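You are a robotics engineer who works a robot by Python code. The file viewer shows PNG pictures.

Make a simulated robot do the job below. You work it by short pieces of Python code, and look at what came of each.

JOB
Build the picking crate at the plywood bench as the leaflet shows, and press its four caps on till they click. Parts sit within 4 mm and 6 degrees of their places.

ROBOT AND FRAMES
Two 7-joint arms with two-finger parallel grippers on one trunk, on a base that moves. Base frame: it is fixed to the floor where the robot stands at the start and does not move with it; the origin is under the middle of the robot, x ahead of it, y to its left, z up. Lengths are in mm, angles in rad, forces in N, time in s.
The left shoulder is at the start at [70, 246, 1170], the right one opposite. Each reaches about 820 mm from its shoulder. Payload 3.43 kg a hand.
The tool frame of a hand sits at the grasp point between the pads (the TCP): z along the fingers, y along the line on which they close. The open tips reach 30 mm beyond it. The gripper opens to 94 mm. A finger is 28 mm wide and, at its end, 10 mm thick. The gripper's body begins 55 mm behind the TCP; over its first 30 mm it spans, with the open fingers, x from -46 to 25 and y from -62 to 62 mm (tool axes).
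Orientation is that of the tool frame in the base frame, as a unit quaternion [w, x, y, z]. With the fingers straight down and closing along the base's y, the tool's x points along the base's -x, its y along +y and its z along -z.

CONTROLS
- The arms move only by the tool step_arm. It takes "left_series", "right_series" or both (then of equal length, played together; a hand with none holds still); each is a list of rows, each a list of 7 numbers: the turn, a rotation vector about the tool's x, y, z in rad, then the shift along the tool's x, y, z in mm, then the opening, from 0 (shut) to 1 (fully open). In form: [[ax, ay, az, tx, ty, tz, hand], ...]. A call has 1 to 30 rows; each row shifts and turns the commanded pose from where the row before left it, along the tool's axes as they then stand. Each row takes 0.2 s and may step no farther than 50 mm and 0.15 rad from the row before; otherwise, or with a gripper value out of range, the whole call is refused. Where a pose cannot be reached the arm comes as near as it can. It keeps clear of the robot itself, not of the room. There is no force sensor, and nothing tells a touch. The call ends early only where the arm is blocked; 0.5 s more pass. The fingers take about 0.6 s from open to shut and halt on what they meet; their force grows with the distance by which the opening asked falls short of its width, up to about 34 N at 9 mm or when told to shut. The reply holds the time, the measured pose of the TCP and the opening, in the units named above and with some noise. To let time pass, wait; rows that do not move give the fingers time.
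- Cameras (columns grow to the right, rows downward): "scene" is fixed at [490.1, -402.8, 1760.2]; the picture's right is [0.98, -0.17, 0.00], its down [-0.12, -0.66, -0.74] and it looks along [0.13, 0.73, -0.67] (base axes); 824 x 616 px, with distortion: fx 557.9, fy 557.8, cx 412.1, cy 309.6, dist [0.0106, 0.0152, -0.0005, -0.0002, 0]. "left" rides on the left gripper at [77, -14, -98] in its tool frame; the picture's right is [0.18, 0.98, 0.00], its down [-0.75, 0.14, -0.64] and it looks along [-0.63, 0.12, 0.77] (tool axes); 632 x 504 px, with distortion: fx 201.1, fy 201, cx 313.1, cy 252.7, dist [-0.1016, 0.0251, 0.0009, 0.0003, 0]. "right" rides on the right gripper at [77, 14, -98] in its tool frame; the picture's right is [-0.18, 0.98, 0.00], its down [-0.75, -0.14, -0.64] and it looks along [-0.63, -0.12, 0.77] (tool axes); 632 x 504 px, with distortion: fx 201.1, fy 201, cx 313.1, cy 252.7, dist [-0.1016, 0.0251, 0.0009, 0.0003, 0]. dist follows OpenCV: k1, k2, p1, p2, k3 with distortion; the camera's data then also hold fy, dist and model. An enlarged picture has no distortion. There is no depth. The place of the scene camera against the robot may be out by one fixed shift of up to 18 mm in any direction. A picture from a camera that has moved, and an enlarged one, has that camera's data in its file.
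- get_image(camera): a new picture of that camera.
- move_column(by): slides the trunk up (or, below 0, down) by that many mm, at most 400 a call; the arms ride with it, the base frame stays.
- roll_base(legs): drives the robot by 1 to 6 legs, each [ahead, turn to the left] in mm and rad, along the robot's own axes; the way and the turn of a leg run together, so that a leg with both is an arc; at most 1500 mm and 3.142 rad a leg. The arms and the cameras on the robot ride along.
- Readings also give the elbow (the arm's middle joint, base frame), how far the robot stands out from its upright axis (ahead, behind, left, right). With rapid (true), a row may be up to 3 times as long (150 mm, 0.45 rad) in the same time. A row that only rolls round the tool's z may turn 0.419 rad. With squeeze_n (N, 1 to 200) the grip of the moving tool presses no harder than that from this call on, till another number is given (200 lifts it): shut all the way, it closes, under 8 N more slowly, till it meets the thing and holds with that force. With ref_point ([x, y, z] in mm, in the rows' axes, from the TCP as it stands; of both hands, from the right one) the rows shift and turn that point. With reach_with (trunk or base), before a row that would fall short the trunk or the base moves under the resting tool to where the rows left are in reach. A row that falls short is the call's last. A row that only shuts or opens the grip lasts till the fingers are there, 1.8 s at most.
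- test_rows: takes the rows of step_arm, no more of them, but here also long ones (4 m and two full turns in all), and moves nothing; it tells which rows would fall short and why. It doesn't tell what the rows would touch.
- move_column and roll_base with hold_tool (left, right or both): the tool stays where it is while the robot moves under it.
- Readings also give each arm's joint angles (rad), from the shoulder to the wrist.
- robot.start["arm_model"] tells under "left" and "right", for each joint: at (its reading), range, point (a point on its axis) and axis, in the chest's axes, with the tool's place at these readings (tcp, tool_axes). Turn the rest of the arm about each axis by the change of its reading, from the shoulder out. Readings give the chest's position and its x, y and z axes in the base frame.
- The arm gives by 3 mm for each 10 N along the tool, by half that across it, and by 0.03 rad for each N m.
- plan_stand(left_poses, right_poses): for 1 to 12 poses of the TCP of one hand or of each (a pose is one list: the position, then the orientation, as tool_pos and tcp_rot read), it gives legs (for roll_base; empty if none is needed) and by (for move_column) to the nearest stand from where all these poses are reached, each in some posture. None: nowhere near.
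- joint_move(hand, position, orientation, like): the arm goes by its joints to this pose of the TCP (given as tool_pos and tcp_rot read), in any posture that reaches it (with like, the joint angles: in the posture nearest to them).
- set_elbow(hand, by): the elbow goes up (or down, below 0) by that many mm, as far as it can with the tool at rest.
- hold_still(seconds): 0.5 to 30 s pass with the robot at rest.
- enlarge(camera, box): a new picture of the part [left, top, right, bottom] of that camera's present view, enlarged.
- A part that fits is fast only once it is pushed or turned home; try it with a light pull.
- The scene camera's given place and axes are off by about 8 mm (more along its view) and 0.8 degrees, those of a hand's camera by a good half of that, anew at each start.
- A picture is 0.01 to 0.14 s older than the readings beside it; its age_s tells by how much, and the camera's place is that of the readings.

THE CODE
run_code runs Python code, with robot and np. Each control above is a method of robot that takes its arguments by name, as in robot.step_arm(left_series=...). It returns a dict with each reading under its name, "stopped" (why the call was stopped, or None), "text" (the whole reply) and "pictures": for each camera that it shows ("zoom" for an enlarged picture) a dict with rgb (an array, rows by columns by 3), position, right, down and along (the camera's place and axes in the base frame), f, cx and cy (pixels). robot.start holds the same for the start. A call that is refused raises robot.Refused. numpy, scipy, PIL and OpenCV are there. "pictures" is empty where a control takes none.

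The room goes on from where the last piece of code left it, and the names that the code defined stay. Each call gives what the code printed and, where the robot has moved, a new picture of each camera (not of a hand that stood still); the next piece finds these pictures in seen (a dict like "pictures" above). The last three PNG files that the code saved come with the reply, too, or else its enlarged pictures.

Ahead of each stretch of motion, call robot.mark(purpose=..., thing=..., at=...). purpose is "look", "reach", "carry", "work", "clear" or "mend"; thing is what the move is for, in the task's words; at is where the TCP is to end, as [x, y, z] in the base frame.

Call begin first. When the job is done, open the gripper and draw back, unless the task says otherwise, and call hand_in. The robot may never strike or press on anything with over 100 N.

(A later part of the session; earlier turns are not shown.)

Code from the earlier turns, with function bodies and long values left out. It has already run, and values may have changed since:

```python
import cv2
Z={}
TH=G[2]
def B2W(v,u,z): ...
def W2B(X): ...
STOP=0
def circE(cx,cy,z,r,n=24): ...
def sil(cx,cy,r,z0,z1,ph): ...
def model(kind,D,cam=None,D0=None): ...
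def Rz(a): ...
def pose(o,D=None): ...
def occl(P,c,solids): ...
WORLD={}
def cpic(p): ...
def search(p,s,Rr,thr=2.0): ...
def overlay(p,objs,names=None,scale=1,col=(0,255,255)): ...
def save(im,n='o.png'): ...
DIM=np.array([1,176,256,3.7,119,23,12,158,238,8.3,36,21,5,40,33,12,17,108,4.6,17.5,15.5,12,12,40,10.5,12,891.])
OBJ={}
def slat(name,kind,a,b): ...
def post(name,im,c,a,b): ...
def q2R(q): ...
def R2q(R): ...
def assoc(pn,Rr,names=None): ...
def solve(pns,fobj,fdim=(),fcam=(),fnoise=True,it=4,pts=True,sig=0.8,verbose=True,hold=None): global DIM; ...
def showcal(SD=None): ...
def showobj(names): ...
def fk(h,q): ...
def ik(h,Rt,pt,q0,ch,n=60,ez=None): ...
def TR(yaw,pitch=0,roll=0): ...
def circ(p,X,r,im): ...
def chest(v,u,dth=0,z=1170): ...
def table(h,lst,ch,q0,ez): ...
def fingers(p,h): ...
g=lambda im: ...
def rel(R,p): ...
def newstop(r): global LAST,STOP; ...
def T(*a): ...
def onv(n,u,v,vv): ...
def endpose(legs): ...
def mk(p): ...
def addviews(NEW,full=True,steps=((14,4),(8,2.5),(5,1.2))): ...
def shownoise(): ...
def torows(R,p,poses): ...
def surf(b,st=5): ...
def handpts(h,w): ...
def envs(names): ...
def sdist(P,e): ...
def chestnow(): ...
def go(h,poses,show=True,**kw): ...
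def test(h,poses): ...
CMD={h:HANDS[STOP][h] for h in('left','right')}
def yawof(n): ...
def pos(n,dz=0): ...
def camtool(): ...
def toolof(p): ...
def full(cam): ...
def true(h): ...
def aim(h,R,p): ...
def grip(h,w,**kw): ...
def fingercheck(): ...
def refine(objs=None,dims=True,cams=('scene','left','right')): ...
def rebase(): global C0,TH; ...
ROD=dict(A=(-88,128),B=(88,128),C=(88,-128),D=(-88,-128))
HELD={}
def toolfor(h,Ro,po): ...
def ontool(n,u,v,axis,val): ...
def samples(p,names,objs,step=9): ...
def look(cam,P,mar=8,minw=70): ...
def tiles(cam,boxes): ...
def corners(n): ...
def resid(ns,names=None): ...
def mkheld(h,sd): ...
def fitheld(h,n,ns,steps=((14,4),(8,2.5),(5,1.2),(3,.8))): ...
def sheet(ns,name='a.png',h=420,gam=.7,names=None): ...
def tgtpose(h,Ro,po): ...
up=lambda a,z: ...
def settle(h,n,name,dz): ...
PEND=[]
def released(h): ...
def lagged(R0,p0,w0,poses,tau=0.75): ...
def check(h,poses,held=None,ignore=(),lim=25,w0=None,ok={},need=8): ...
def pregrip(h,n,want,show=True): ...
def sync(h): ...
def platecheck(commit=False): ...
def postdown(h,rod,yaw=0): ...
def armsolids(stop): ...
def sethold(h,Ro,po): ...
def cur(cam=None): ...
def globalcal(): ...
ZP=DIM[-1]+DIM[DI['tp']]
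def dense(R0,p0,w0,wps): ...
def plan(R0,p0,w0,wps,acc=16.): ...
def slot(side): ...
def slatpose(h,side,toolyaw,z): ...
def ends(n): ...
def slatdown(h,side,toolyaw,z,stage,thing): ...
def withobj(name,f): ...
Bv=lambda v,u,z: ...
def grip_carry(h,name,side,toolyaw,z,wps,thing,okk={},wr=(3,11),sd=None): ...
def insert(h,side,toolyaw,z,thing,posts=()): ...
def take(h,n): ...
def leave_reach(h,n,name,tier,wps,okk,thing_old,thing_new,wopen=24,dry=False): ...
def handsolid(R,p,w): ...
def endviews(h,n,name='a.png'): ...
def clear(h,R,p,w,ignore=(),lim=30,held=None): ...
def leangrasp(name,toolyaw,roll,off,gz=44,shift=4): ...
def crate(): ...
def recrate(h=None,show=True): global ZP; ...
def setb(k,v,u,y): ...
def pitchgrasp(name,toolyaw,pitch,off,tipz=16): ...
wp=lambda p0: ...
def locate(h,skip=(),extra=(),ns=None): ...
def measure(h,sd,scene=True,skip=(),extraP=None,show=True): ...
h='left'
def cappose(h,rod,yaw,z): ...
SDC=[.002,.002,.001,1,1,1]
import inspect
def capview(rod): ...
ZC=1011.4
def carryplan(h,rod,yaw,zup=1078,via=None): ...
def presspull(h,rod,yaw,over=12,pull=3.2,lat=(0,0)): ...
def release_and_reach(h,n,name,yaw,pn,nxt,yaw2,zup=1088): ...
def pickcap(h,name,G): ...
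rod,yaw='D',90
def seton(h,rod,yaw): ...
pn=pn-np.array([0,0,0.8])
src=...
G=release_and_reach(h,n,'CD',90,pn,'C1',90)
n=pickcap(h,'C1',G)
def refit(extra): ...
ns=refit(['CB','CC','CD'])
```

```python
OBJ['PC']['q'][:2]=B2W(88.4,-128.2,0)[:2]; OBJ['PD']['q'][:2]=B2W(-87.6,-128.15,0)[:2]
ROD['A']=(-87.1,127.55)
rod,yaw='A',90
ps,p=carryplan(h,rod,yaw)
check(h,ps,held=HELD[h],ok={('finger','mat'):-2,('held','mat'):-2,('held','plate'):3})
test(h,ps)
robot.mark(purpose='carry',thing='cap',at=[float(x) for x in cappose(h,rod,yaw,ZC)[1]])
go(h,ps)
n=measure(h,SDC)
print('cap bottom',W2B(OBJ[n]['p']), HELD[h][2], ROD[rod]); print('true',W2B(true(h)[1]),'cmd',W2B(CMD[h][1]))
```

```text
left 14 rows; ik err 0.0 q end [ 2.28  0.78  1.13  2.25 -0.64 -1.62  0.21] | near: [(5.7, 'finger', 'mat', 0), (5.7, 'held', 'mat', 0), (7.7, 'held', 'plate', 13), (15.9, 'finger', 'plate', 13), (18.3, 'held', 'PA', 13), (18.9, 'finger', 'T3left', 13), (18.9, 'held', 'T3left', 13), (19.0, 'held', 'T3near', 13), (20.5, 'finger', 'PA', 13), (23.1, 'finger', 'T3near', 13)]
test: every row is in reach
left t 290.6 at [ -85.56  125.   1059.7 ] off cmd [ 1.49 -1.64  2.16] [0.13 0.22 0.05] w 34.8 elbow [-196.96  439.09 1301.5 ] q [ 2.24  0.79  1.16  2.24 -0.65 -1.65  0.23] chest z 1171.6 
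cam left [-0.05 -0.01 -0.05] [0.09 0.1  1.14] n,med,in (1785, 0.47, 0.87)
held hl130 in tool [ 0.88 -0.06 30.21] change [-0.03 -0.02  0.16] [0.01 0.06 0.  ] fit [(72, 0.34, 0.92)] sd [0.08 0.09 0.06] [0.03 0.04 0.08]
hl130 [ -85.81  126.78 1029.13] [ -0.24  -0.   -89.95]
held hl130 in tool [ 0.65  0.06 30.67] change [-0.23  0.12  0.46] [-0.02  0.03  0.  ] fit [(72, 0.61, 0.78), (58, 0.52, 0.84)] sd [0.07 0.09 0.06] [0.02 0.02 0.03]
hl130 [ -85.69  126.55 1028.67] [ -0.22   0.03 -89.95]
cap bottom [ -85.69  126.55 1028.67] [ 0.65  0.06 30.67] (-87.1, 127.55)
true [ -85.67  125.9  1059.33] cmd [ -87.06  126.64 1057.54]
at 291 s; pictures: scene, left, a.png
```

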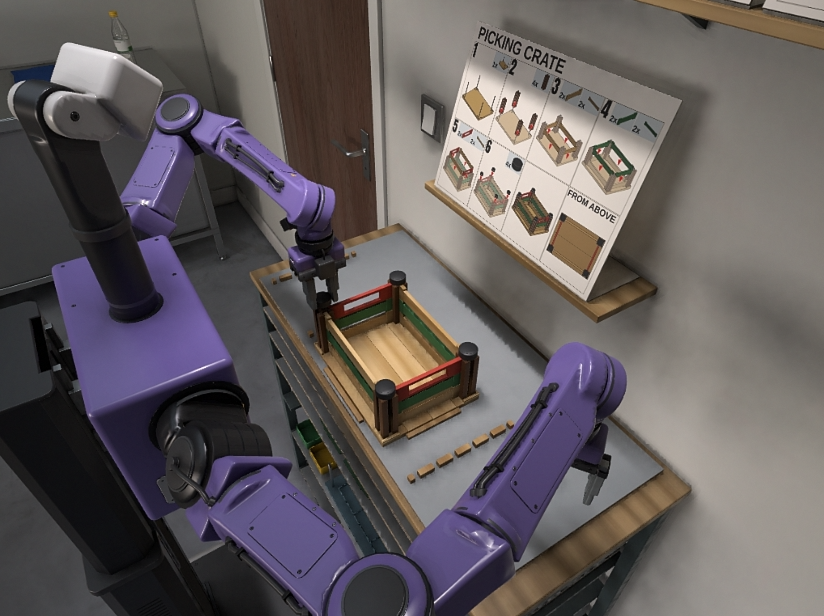

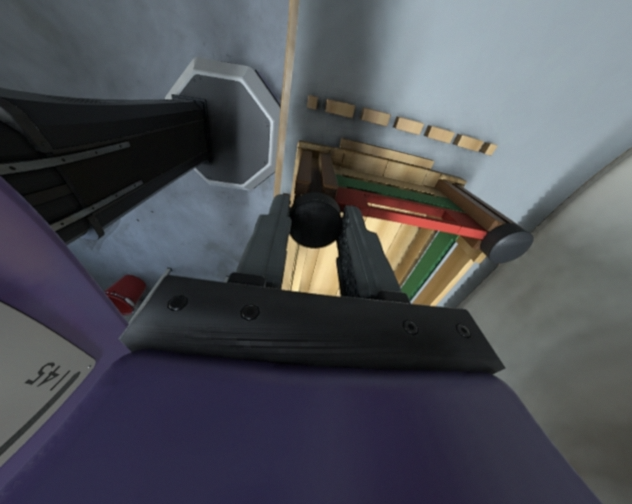

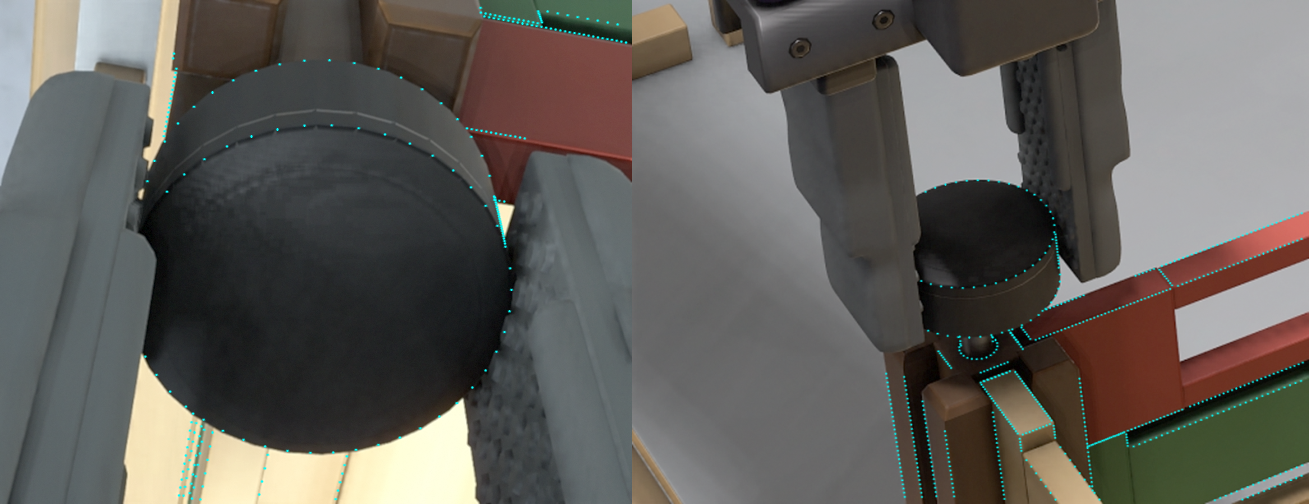

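```python
HELD[h][2]=np.array([0.77,0.0,30.4])
n=seton(h,rod,yaw)
```

```text
left t 292.2 at [ -87.3   126.33 1042.1 ] off cmd [-0.2  -0.45  0.3 ] [0.19 0.13 0.05] w 34.8 elbow [-192.47  440.11 1299.4 ] q [ 2.22  0.79  1.14  2.26 -0.7  -1.61  0.23] chest z 1171.7 
cam left [ 0.07 -0.03 -0.05] [ 1.4  -0.59  1.52] n,med,in (1761, 0.44, 0.89)
held hl131 in tool [ 0.9  -0.04 30.14] change [ 0.13 -0.04 -0.26] [0.02 0.03 0.  ] fit [(73, 0.45, 0.92)] sd [0.08 0.09 0.06] [0.03 0.04 0.08]
hl131 [ -87.4   128.16 1012.66] [ -0.21   0.07 -89.97]
held hl131 in tool [ 0.64  0.09 30.67] change [-0.27  0.14  0.53] [-0.02  0.01  0.  ] fit [(73, 0.64, 0.75), (59, 0.61, 0.88)] sd [0.07 0.09 0.06] [0.02 0.02 0.03]
hl131 [ -87.26  127.89 1012.12] [ -0.19   0.08 -89.97]
cap bottom [ -87.26  127.89 1012.12] [ 0.64  0.09 30.67] (-87.1, 127.55)
true [ -87.29  127.25 1042.8 ] cmd [ -87.1   126.78 1041.8 ]
at 292 s; pictures: scene, left, a.png
```

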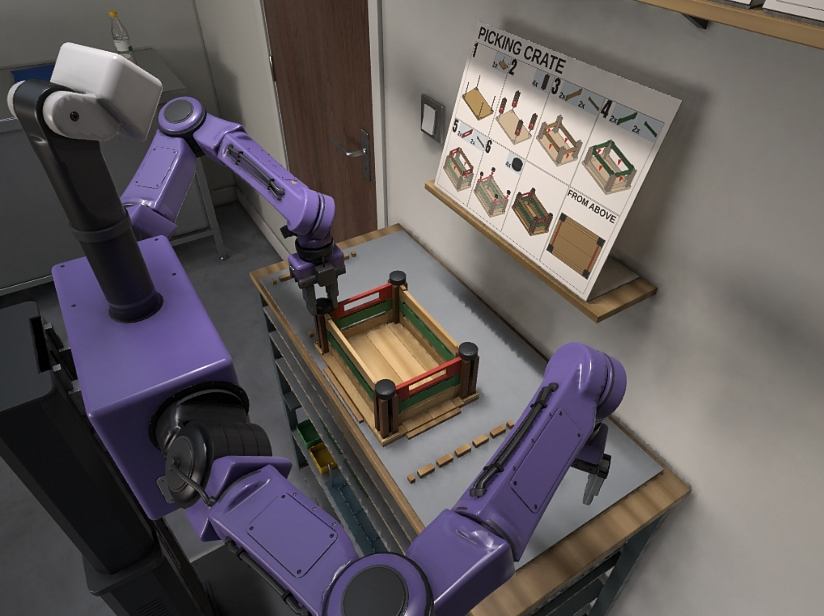

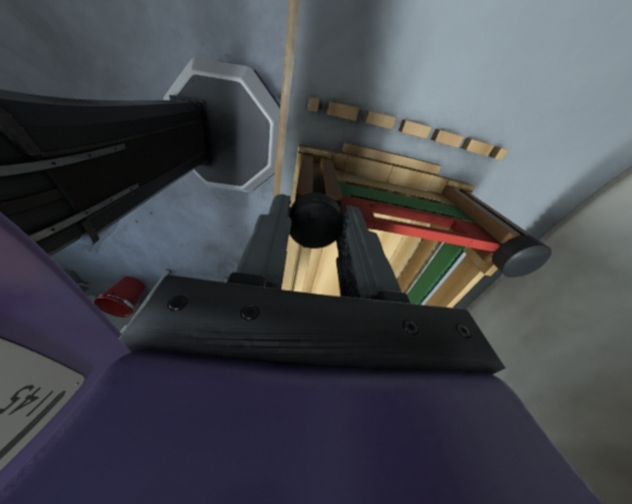

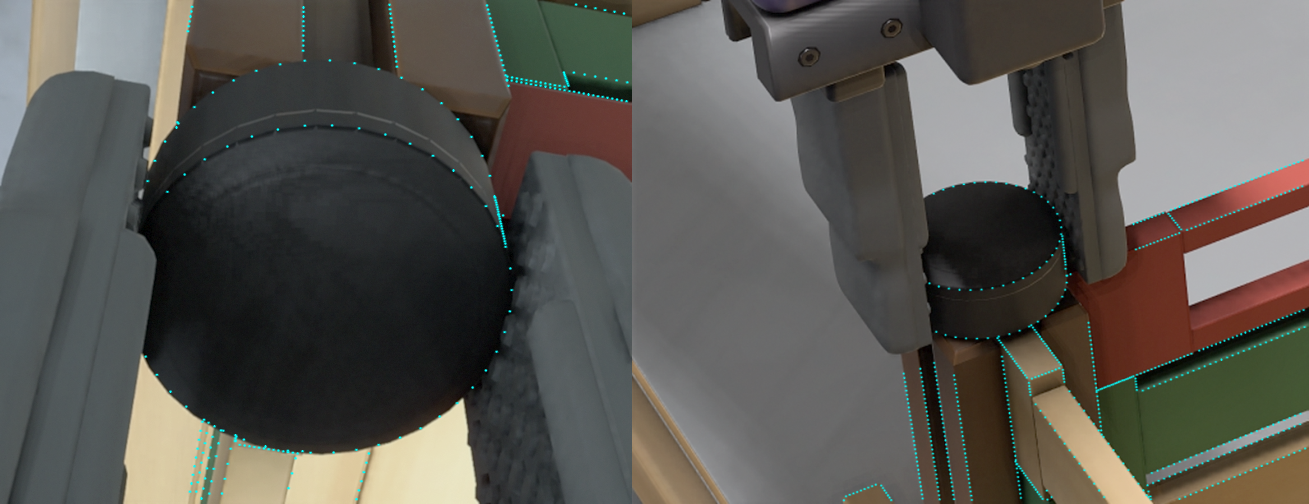

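```python
pn=presspull(h,rod,yaw,over=11.5,pull=2.6)
n=measure(h,SDC)
print('cap bottom',W2B(OBJ[n]['p']), HELD[h][2])
```

```text
left t 293.3 at [ -88.54  126.17 1041.3 ] off cmd [-1.44 -0.61 11.  ] [ 0.1  -0.35  0.05] w 35.3 elbow [-193.07  441.32 1293.  ] q [ 2.2   0.79  1.15  2.26 -0.73 -1.61  0.23] chest z 1171.9 
cam left [-0.1   0.04  0.07] [0.25 0.93 1.01] n,med,in (1764, 0.42, 0.88)
pressed: true [ -87.18  127.13 1040.79] cmd [ -87.1   126.78 1030.3 ]
left t 294.5 at [ -85.46  126.89 1041.3 ] off cmd [ 1.64  0.11 -3.1 ] [-0.03  0.25  0.05] w 35.0 elbow [-192.63  438.88 1293.4 ] q [ 2.21  0.79  1.15  2.26 -0.71 -1.61  0.23] chest z 1173.6 
cam left [-0.09  0.18  0.17] [-1.    0.33  1.23] n,med,in (1760, 0.44, 0.88)
pulled: true [ -87.02  127.08 1040.44] cmd [ -87.1   126.78 1044.4 ]
cam left [-0.1   0.18  0.17] [-1.03  0.29  1.23] n,med,in (1771, 0.44, 0.87)
held hl133 in tool [ 1.06 -0.05 28.8 ] change [ 0.29 -0.05 -1.6 ] [ 0.02 -0.03 -0.  ] fit [(70, 0.38, 0.91)] sd [0.08 0.09 0.06] [0.04 0.04 0.08]
hl133 [ -86.97  128.15 1011.62] [  0.16   0.01 -89.98]
held hl133 in tool [ 1.06 -0.04 28.81] change [0.   0.01 0.01] [0.01 0.06 0.  ] fit [(70, 0.32, 0.91), (55, 0.8, 0.64)] sd [0.07 0.09 0.06] [0.02 0.02 0.03]
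hl133 [ -86.95  128.15 1011.62] [  0.15   0.07 -89.98]
cap bottom [ -86.95  128.15 1011.62] [ 1.06 -0.04 28.81]
at 294 s; pictures: scene, a.png
```

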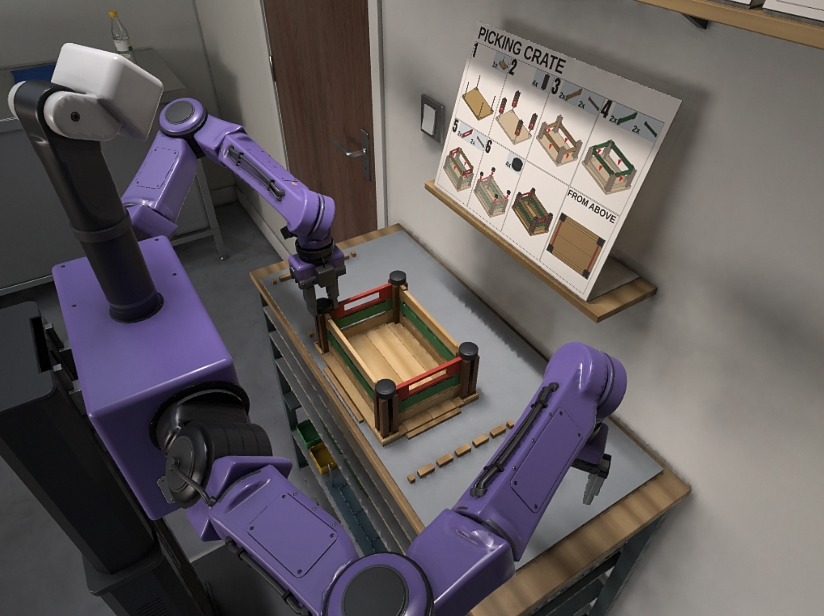

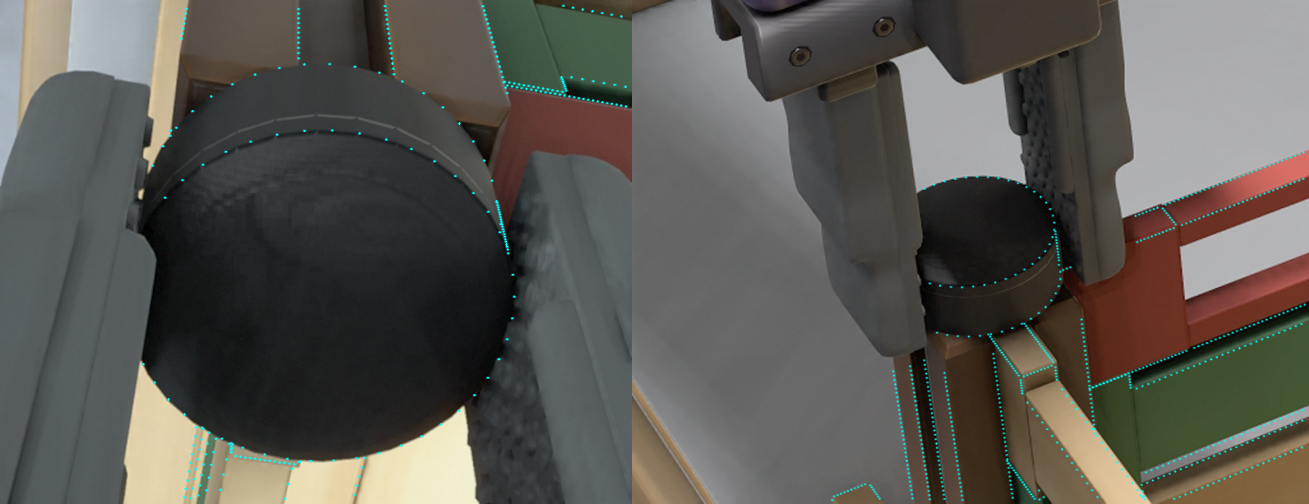

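```python
R=TR(90); pr=B2W(-87.1,126.9,1041.4)
settle(h,n,'CA',ZC-DIM[-1])
end=B2W(-60,340,1095)
ps=plan(R,pr,56,[dict(R=R,p=B2W(-87.1,127,1095),w=56,v=24,b=14),dict(R=R,p=end,v=38)])
W0=list(WORLD[STOP]); WORLD[STOP]=[k for k in W0 if not k.startswith('h')]+['CA']; Hs=HELD.pop(h); C0=CMD[h]; CMD[h]=(R,pr,56)
try: check(h,ps,ok={('finger','CA'):2,('finger','T3left'):3,('finger','PA'):5})
finally: HELD[h]=Hs; WORLD[STOP]=W0; CMD[h]=C0
test(h,ps)
robot.mark(purpose='clear',thing='cap',at=[float(x) for x in end])
go(h,[(R,pr+np.array([0,0,1.2]),0),(R,pr,0),(R,pr,56),(R,pr,56)]+ps)
released(h)
ns=refit(['CA','CB','CC','CD'])
vs=[capview(k) for k in 'ABDC']
ims=[g(Z[k]['rgb']) for k in vs]
import cv2
ims=[cv2.resize(np.asarray(i),(660,492)) for i in ims]
save(np.vstack([np.hstack(ims[:2]),np.hstack(ims[2:])]),'a.png')
```

```text
Traceback (most recent call last):
  File "code135", line 6, in <module>
    try: check(h,ps,ok={('finger','CA'):2,('finger','T3left'):3,('finger','PA'):5})
         ~~~~~^^^^^^^^^^^^^^^^^^^^^^^^^^^^^^^^^^^^^^^^^^^^^^^^^^^^^^^^^^^^^^^^^^^^^
ValueError: setting an array element with a sequence. The requested array has an inhomogeneous shape after 1 dimensions. The detected shape was (3,) + inhomogeneous part.
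at 294 s; pictures: none, as the robot has not moved
```

```python
import traceback
print([ (W2B(p_),w_) for R_,p_,w_ in ps][:3])
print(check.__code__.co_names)
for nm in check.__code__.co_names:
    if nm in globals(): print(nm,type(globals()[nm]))
print(OBJ['CA'],PEND)
```

```text
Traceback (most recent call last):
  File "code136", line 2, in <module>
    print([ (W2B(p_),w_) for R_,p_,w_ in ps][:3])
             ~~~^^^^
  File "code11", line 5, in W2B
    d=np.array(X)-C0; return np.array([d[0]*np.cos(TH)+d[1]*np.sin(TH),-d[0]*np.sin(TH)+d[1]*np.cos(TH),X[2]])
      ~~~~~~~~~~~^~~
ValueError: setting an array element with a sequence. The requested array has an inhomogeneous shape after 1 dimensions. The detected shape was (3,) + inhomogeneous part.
at 294 s; pictures: none, as the robot has not moved
```

```python
Csave=C0
c_,s_=np.cos(TH),np.sin(TH)
C0=np.array([pr[0]-(-87.1*c_-126.9*s_),pr[1]-(-87.1*s_+126.9*c_),0.])
print(C0,B2W(-60,340,1095),end,B2W(-87.1,126.9,1041.4),pr)
print(W2B(CMD[h][1]),CMD[h][2],W2B(pos('CB')),W2B(pos('CA')),W2B(pos('plate')))
print(HELD.keys(),WORLD[STOP],PEND)
```

```text
[597.5  375.08   0.  ] [ 416.78  669.26 1095.  ] [ 416.78  669.26 1095.  ] [ 469.87  461.11 1041.4 ] [ 469.87  461.11 1041.4 ]
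[ -87.1   126.78 1044.4 ] 0 [  88.86  127.37 1011.4 ] [ -86.95  128.15 1011.4 ] [  0.73  -0.47 890.11]
dict_keys(['left']) ['plate', 'K1', 'K2', 'K3', 'K4', 'PA', 'PB', 'PC', 'PD', 'T1left', 'T1right', 'T1far', 'T1near', 'T2left', 'T2right', 'T2near', 'T2far', 'T3left', 'T3right', 'T3far', 'T3near', 'CB', 'CC', 'CD', 'hl133'] [('left', 'CA')]
at 294 s; pictures: none, as the robot has not moved
```

```python
R=TR(90)
ps=plan(R,pr,56,[dict(R=R,p=B2W(-87.1,127,1095),w=56,v=24,b=14),dict(R=R,p=end,v=38)])
Wsv=list(WORLD[STOP]); WORLD[STOP]=[k for k in Wsv if not k.startswith('h')]+['CA']; Hsv=HELD.pop(h); Csv=CMD[h]; CMD[h]=(R,pr,56)
try: check(h,ps,ok={('finger','CA'):2,('finger','T3left'):3,('finger','PA'):5})
finally: HELD[h]=Hsv; WORLD[STOP]=Wsv; CMD[h]=Csv
test(h,ps)
robot.mark(purpose='clear',thing='cap',at=[float(x) for x in end])
go(h,[(R,pr+np.array([0,0,1.2]),0),(R,pr,0),(R,pr,56),(R,pr,56)]+ps)
released(h)
ns=refit(['CA','CB','CC','CD'])
vs=[capview(k) for k in 'ABDC']
import cv2
ims=[cv2.resize(np.asarray(g(Z[k]['rgb'])),(660,492)) for k in vs]
save(np.vstack([np.hstack(ims[:2]),np.hstack(ims[2:])]),'a.png')
```

```text
left 10 rows; ik err 0.0 q end [ 2.42  1.43  1.04  2.16 -0.54 -2.2  -0.08] | near: [(6.0, 'finger', 'T3left', 0), (10.2, 'finger', 'CA', 1), (14.1, 'finger', 'PA', 0), (24.2, 'finger', 'T3near', 0), (24.4, 'finger', 'plate', 0)]
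test: every row is in reach
left t 298.0 at [ -57.87  340.17 1093.3 ] off cmd [ 2.13  0.17 -1.7 ] [-0.03  0.25  0.05] w 56.0 elbow [-325.81  532.35 1213.3 ] q [ 2.42  1.42  1.03  2.15 -0.53 -2.2  -0.08] chest z 1173.2 
  PA [-86.82 127.57 901.98] 0.47 (468, 0.17, 0.98) shift [0.13 0.14]
  PB [ 88.51 127.09 901.98] -2.78 (280, 0.37, 0.94) shift [0.09 0.01]
  PC [  88.51 -127.97  901.98] 0.25 (454, 0.29, 0.95) shift [0.11 0.23]
  PD [ -88.25 -129.24  902.  ] -0.56 (652, 0.55, 0.93) shift [-0.65 -1.09]
  T1left [  0.76 127.48 902.  ] 0.04 (375, 0.12, 0.97) shift [0.11 0.05]
  T1right [   1.19 -127.77  902.  ] 0.13 (289, 0.34, 0.97) shift [0.05 0.06]
  T1far [ 88.13  -1.27 902.  ] 90.15 (291, 0.08, 0.99) shift [ 0.04 -0.22]
  T1near [-87.42  -0.25 902.  ] -90.36 (327, 0.1, 0.96) shift [0.08 0.07]
  T2left [  0.68 128.   938.  ] -0.01 (255, 0.34, 0.87) shift [0.23 0.05]
  T2right [   0.57 -127.29  938.  ] -0.17 (254, 0.41, 1.0) shift [0.08 0.04]
  T2near [-86.69  -0.01 938.  ] -90.15 (334, 0.49, 0.88) shift [ 0.05 -0.  ]
  T2far [ 87.97  -0.32 938.  ] 90.12 (320, 0.09, 1.0) shift [0.04 0.01]
  T3left [  1.2  127.69 974.  ] -0.01 (362, 0.46, 1.0) shift [0.27 0.03]
  T3right [   0.72 -128.57  974.  ] -0.08 (473, 0.43, 0.99) shift [0.19 0.04]
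  T3far [ 88.46  -0.28 974.  ] 89.95 (470, 0.21, 0.99) shift [0.03 0.02]
  T3near [-87.72   0.35 974.  ] 89.78 (595, 0.16, 0.96) shift [ 0.07 -0.04]
  plate [  0.78  -0.48 890.11] -0.09 (186, 0.32, 0.96) shift [ 0.05 -0.  ]
  CA [ -87.06  127.72 1011.4 ] -89.98 (164, 0.36, 0.96) shift [-0.11 -0.43]
  CB [  88.93  127.38 1011.4 ] 0.31 (82, 0.49, 0.89) shift [0.07 0.  ]
  CC [  88.58 -128.55 1011.4 ] -90.02 (163, 0.38, 0.94) shift [0.   0.02]
  CD [ -87.34 -128.26 1011.4 ] -90.03 (198, 0.38, 0.94) shift [0.02 0.06]
at 298 s; pictures: scene, left, a.png
```

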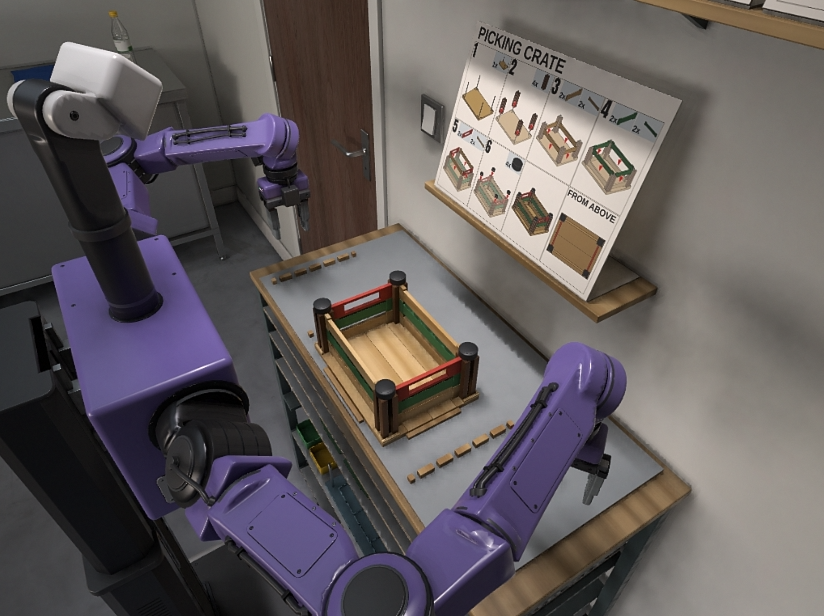

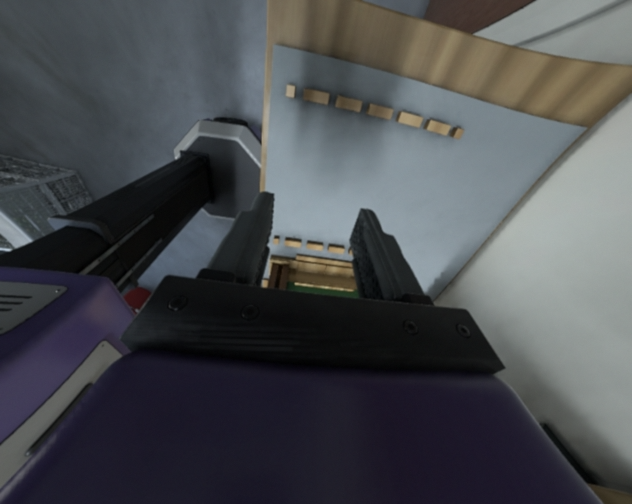

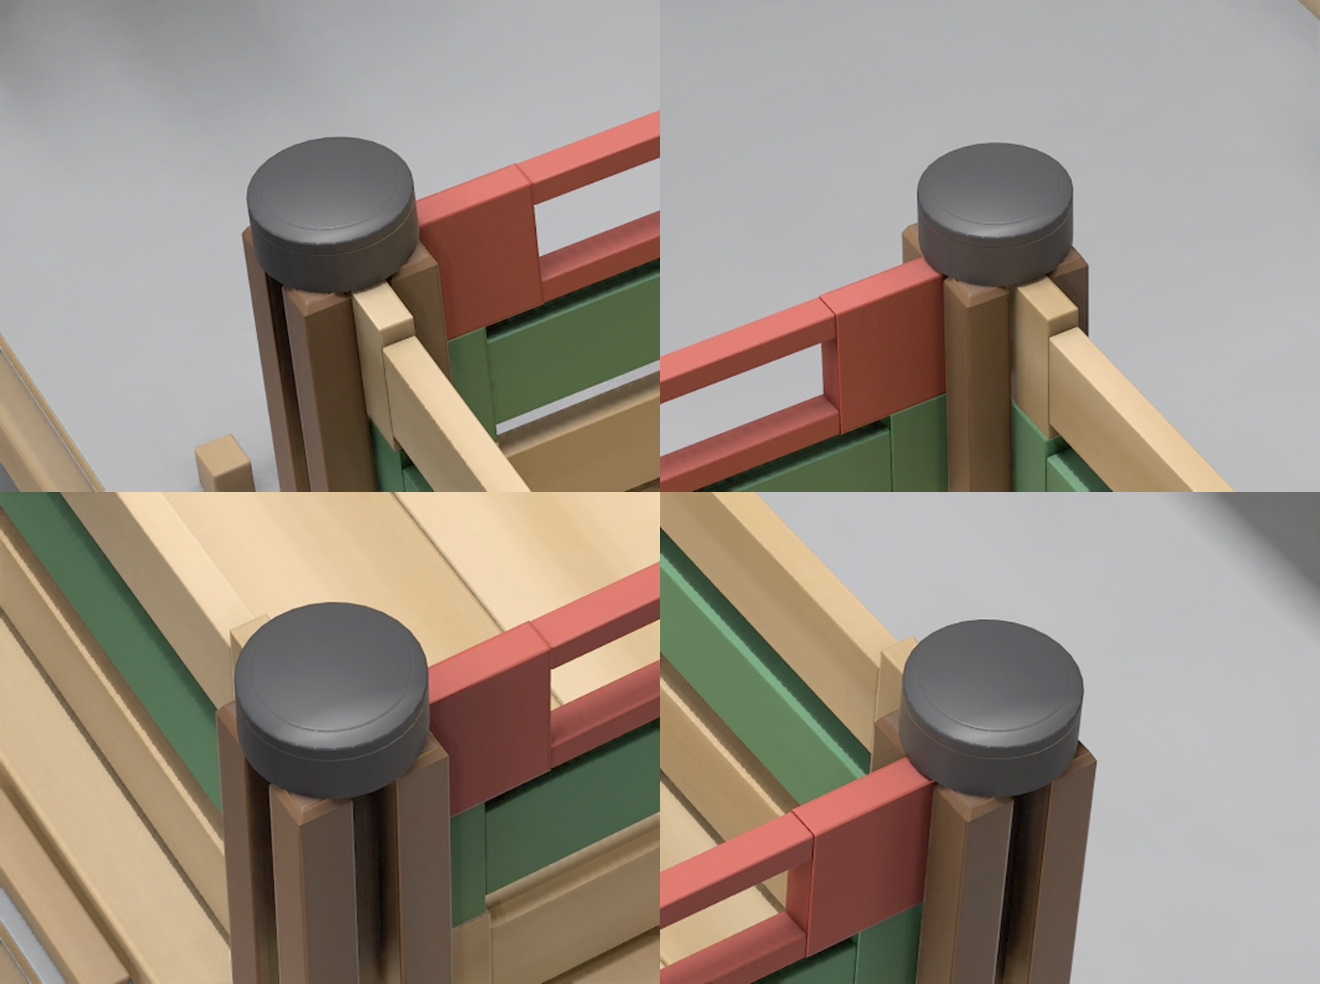

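```python
from PIL import Image
r1=robot.enlarge(camera='scene',box=[430,120,650,305]); Image.fromarray(np.asarray(r1['pictures']['zoom']['rgb']).astype('uint8')).save('leaf.png')
r2=robot.enlarge(camera='scene',box=[270,250,530,460]); Image.fromarray(np.asarray(r2['pictures']['zoom']['rgb']).astype('uint8')).save('crate.png')
r3=robot.enlarge(camera='scene',box=[440,20,690,205]); Image.fromarray(np.asarray(r3['pictures']['zoom']['rgb']).astype('uint8')).save('leaf2.png')
```

```text
at 298 s; pictures: leaf.png, crate.png, leaf2.png
```

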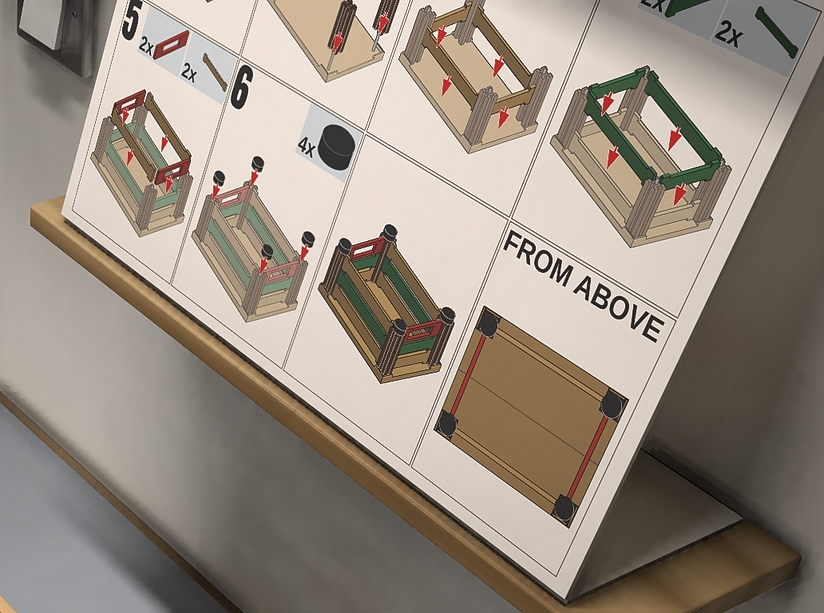

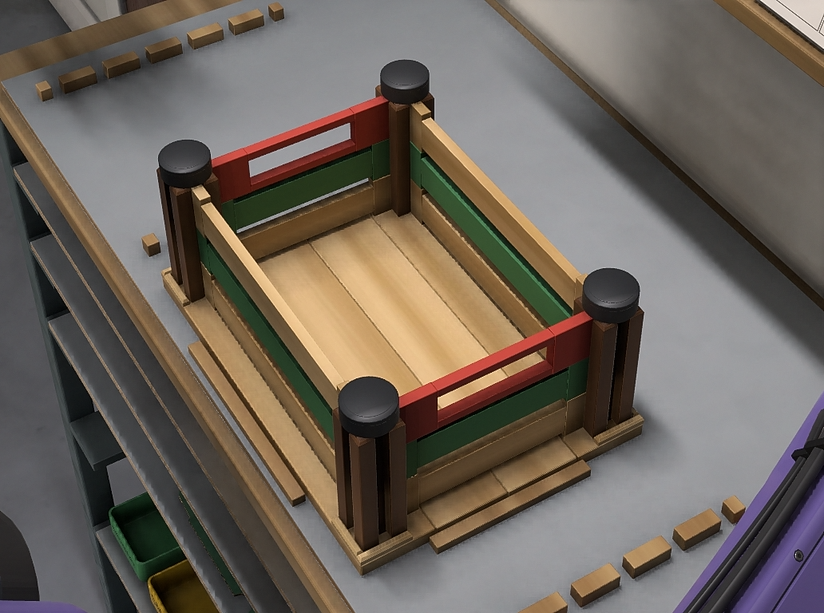

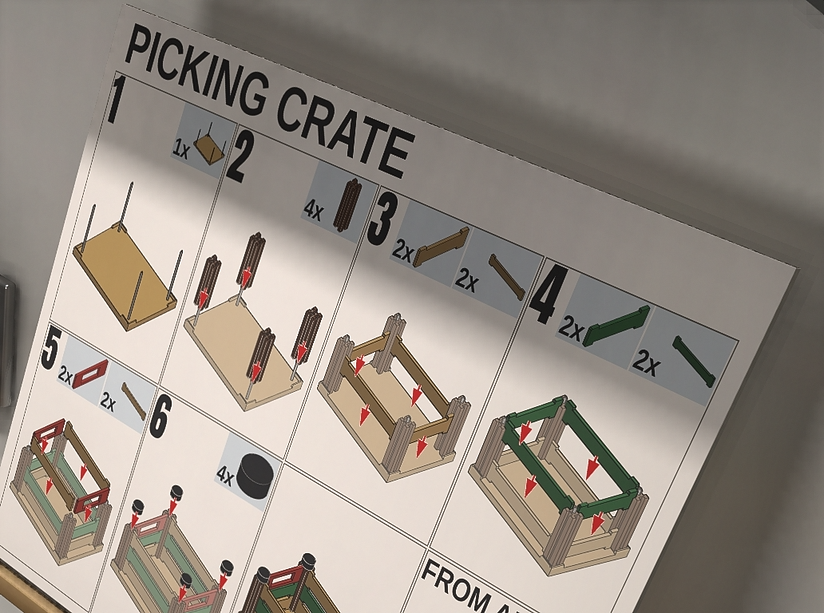

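Request:
hand_in()

```text
Handed in.
```

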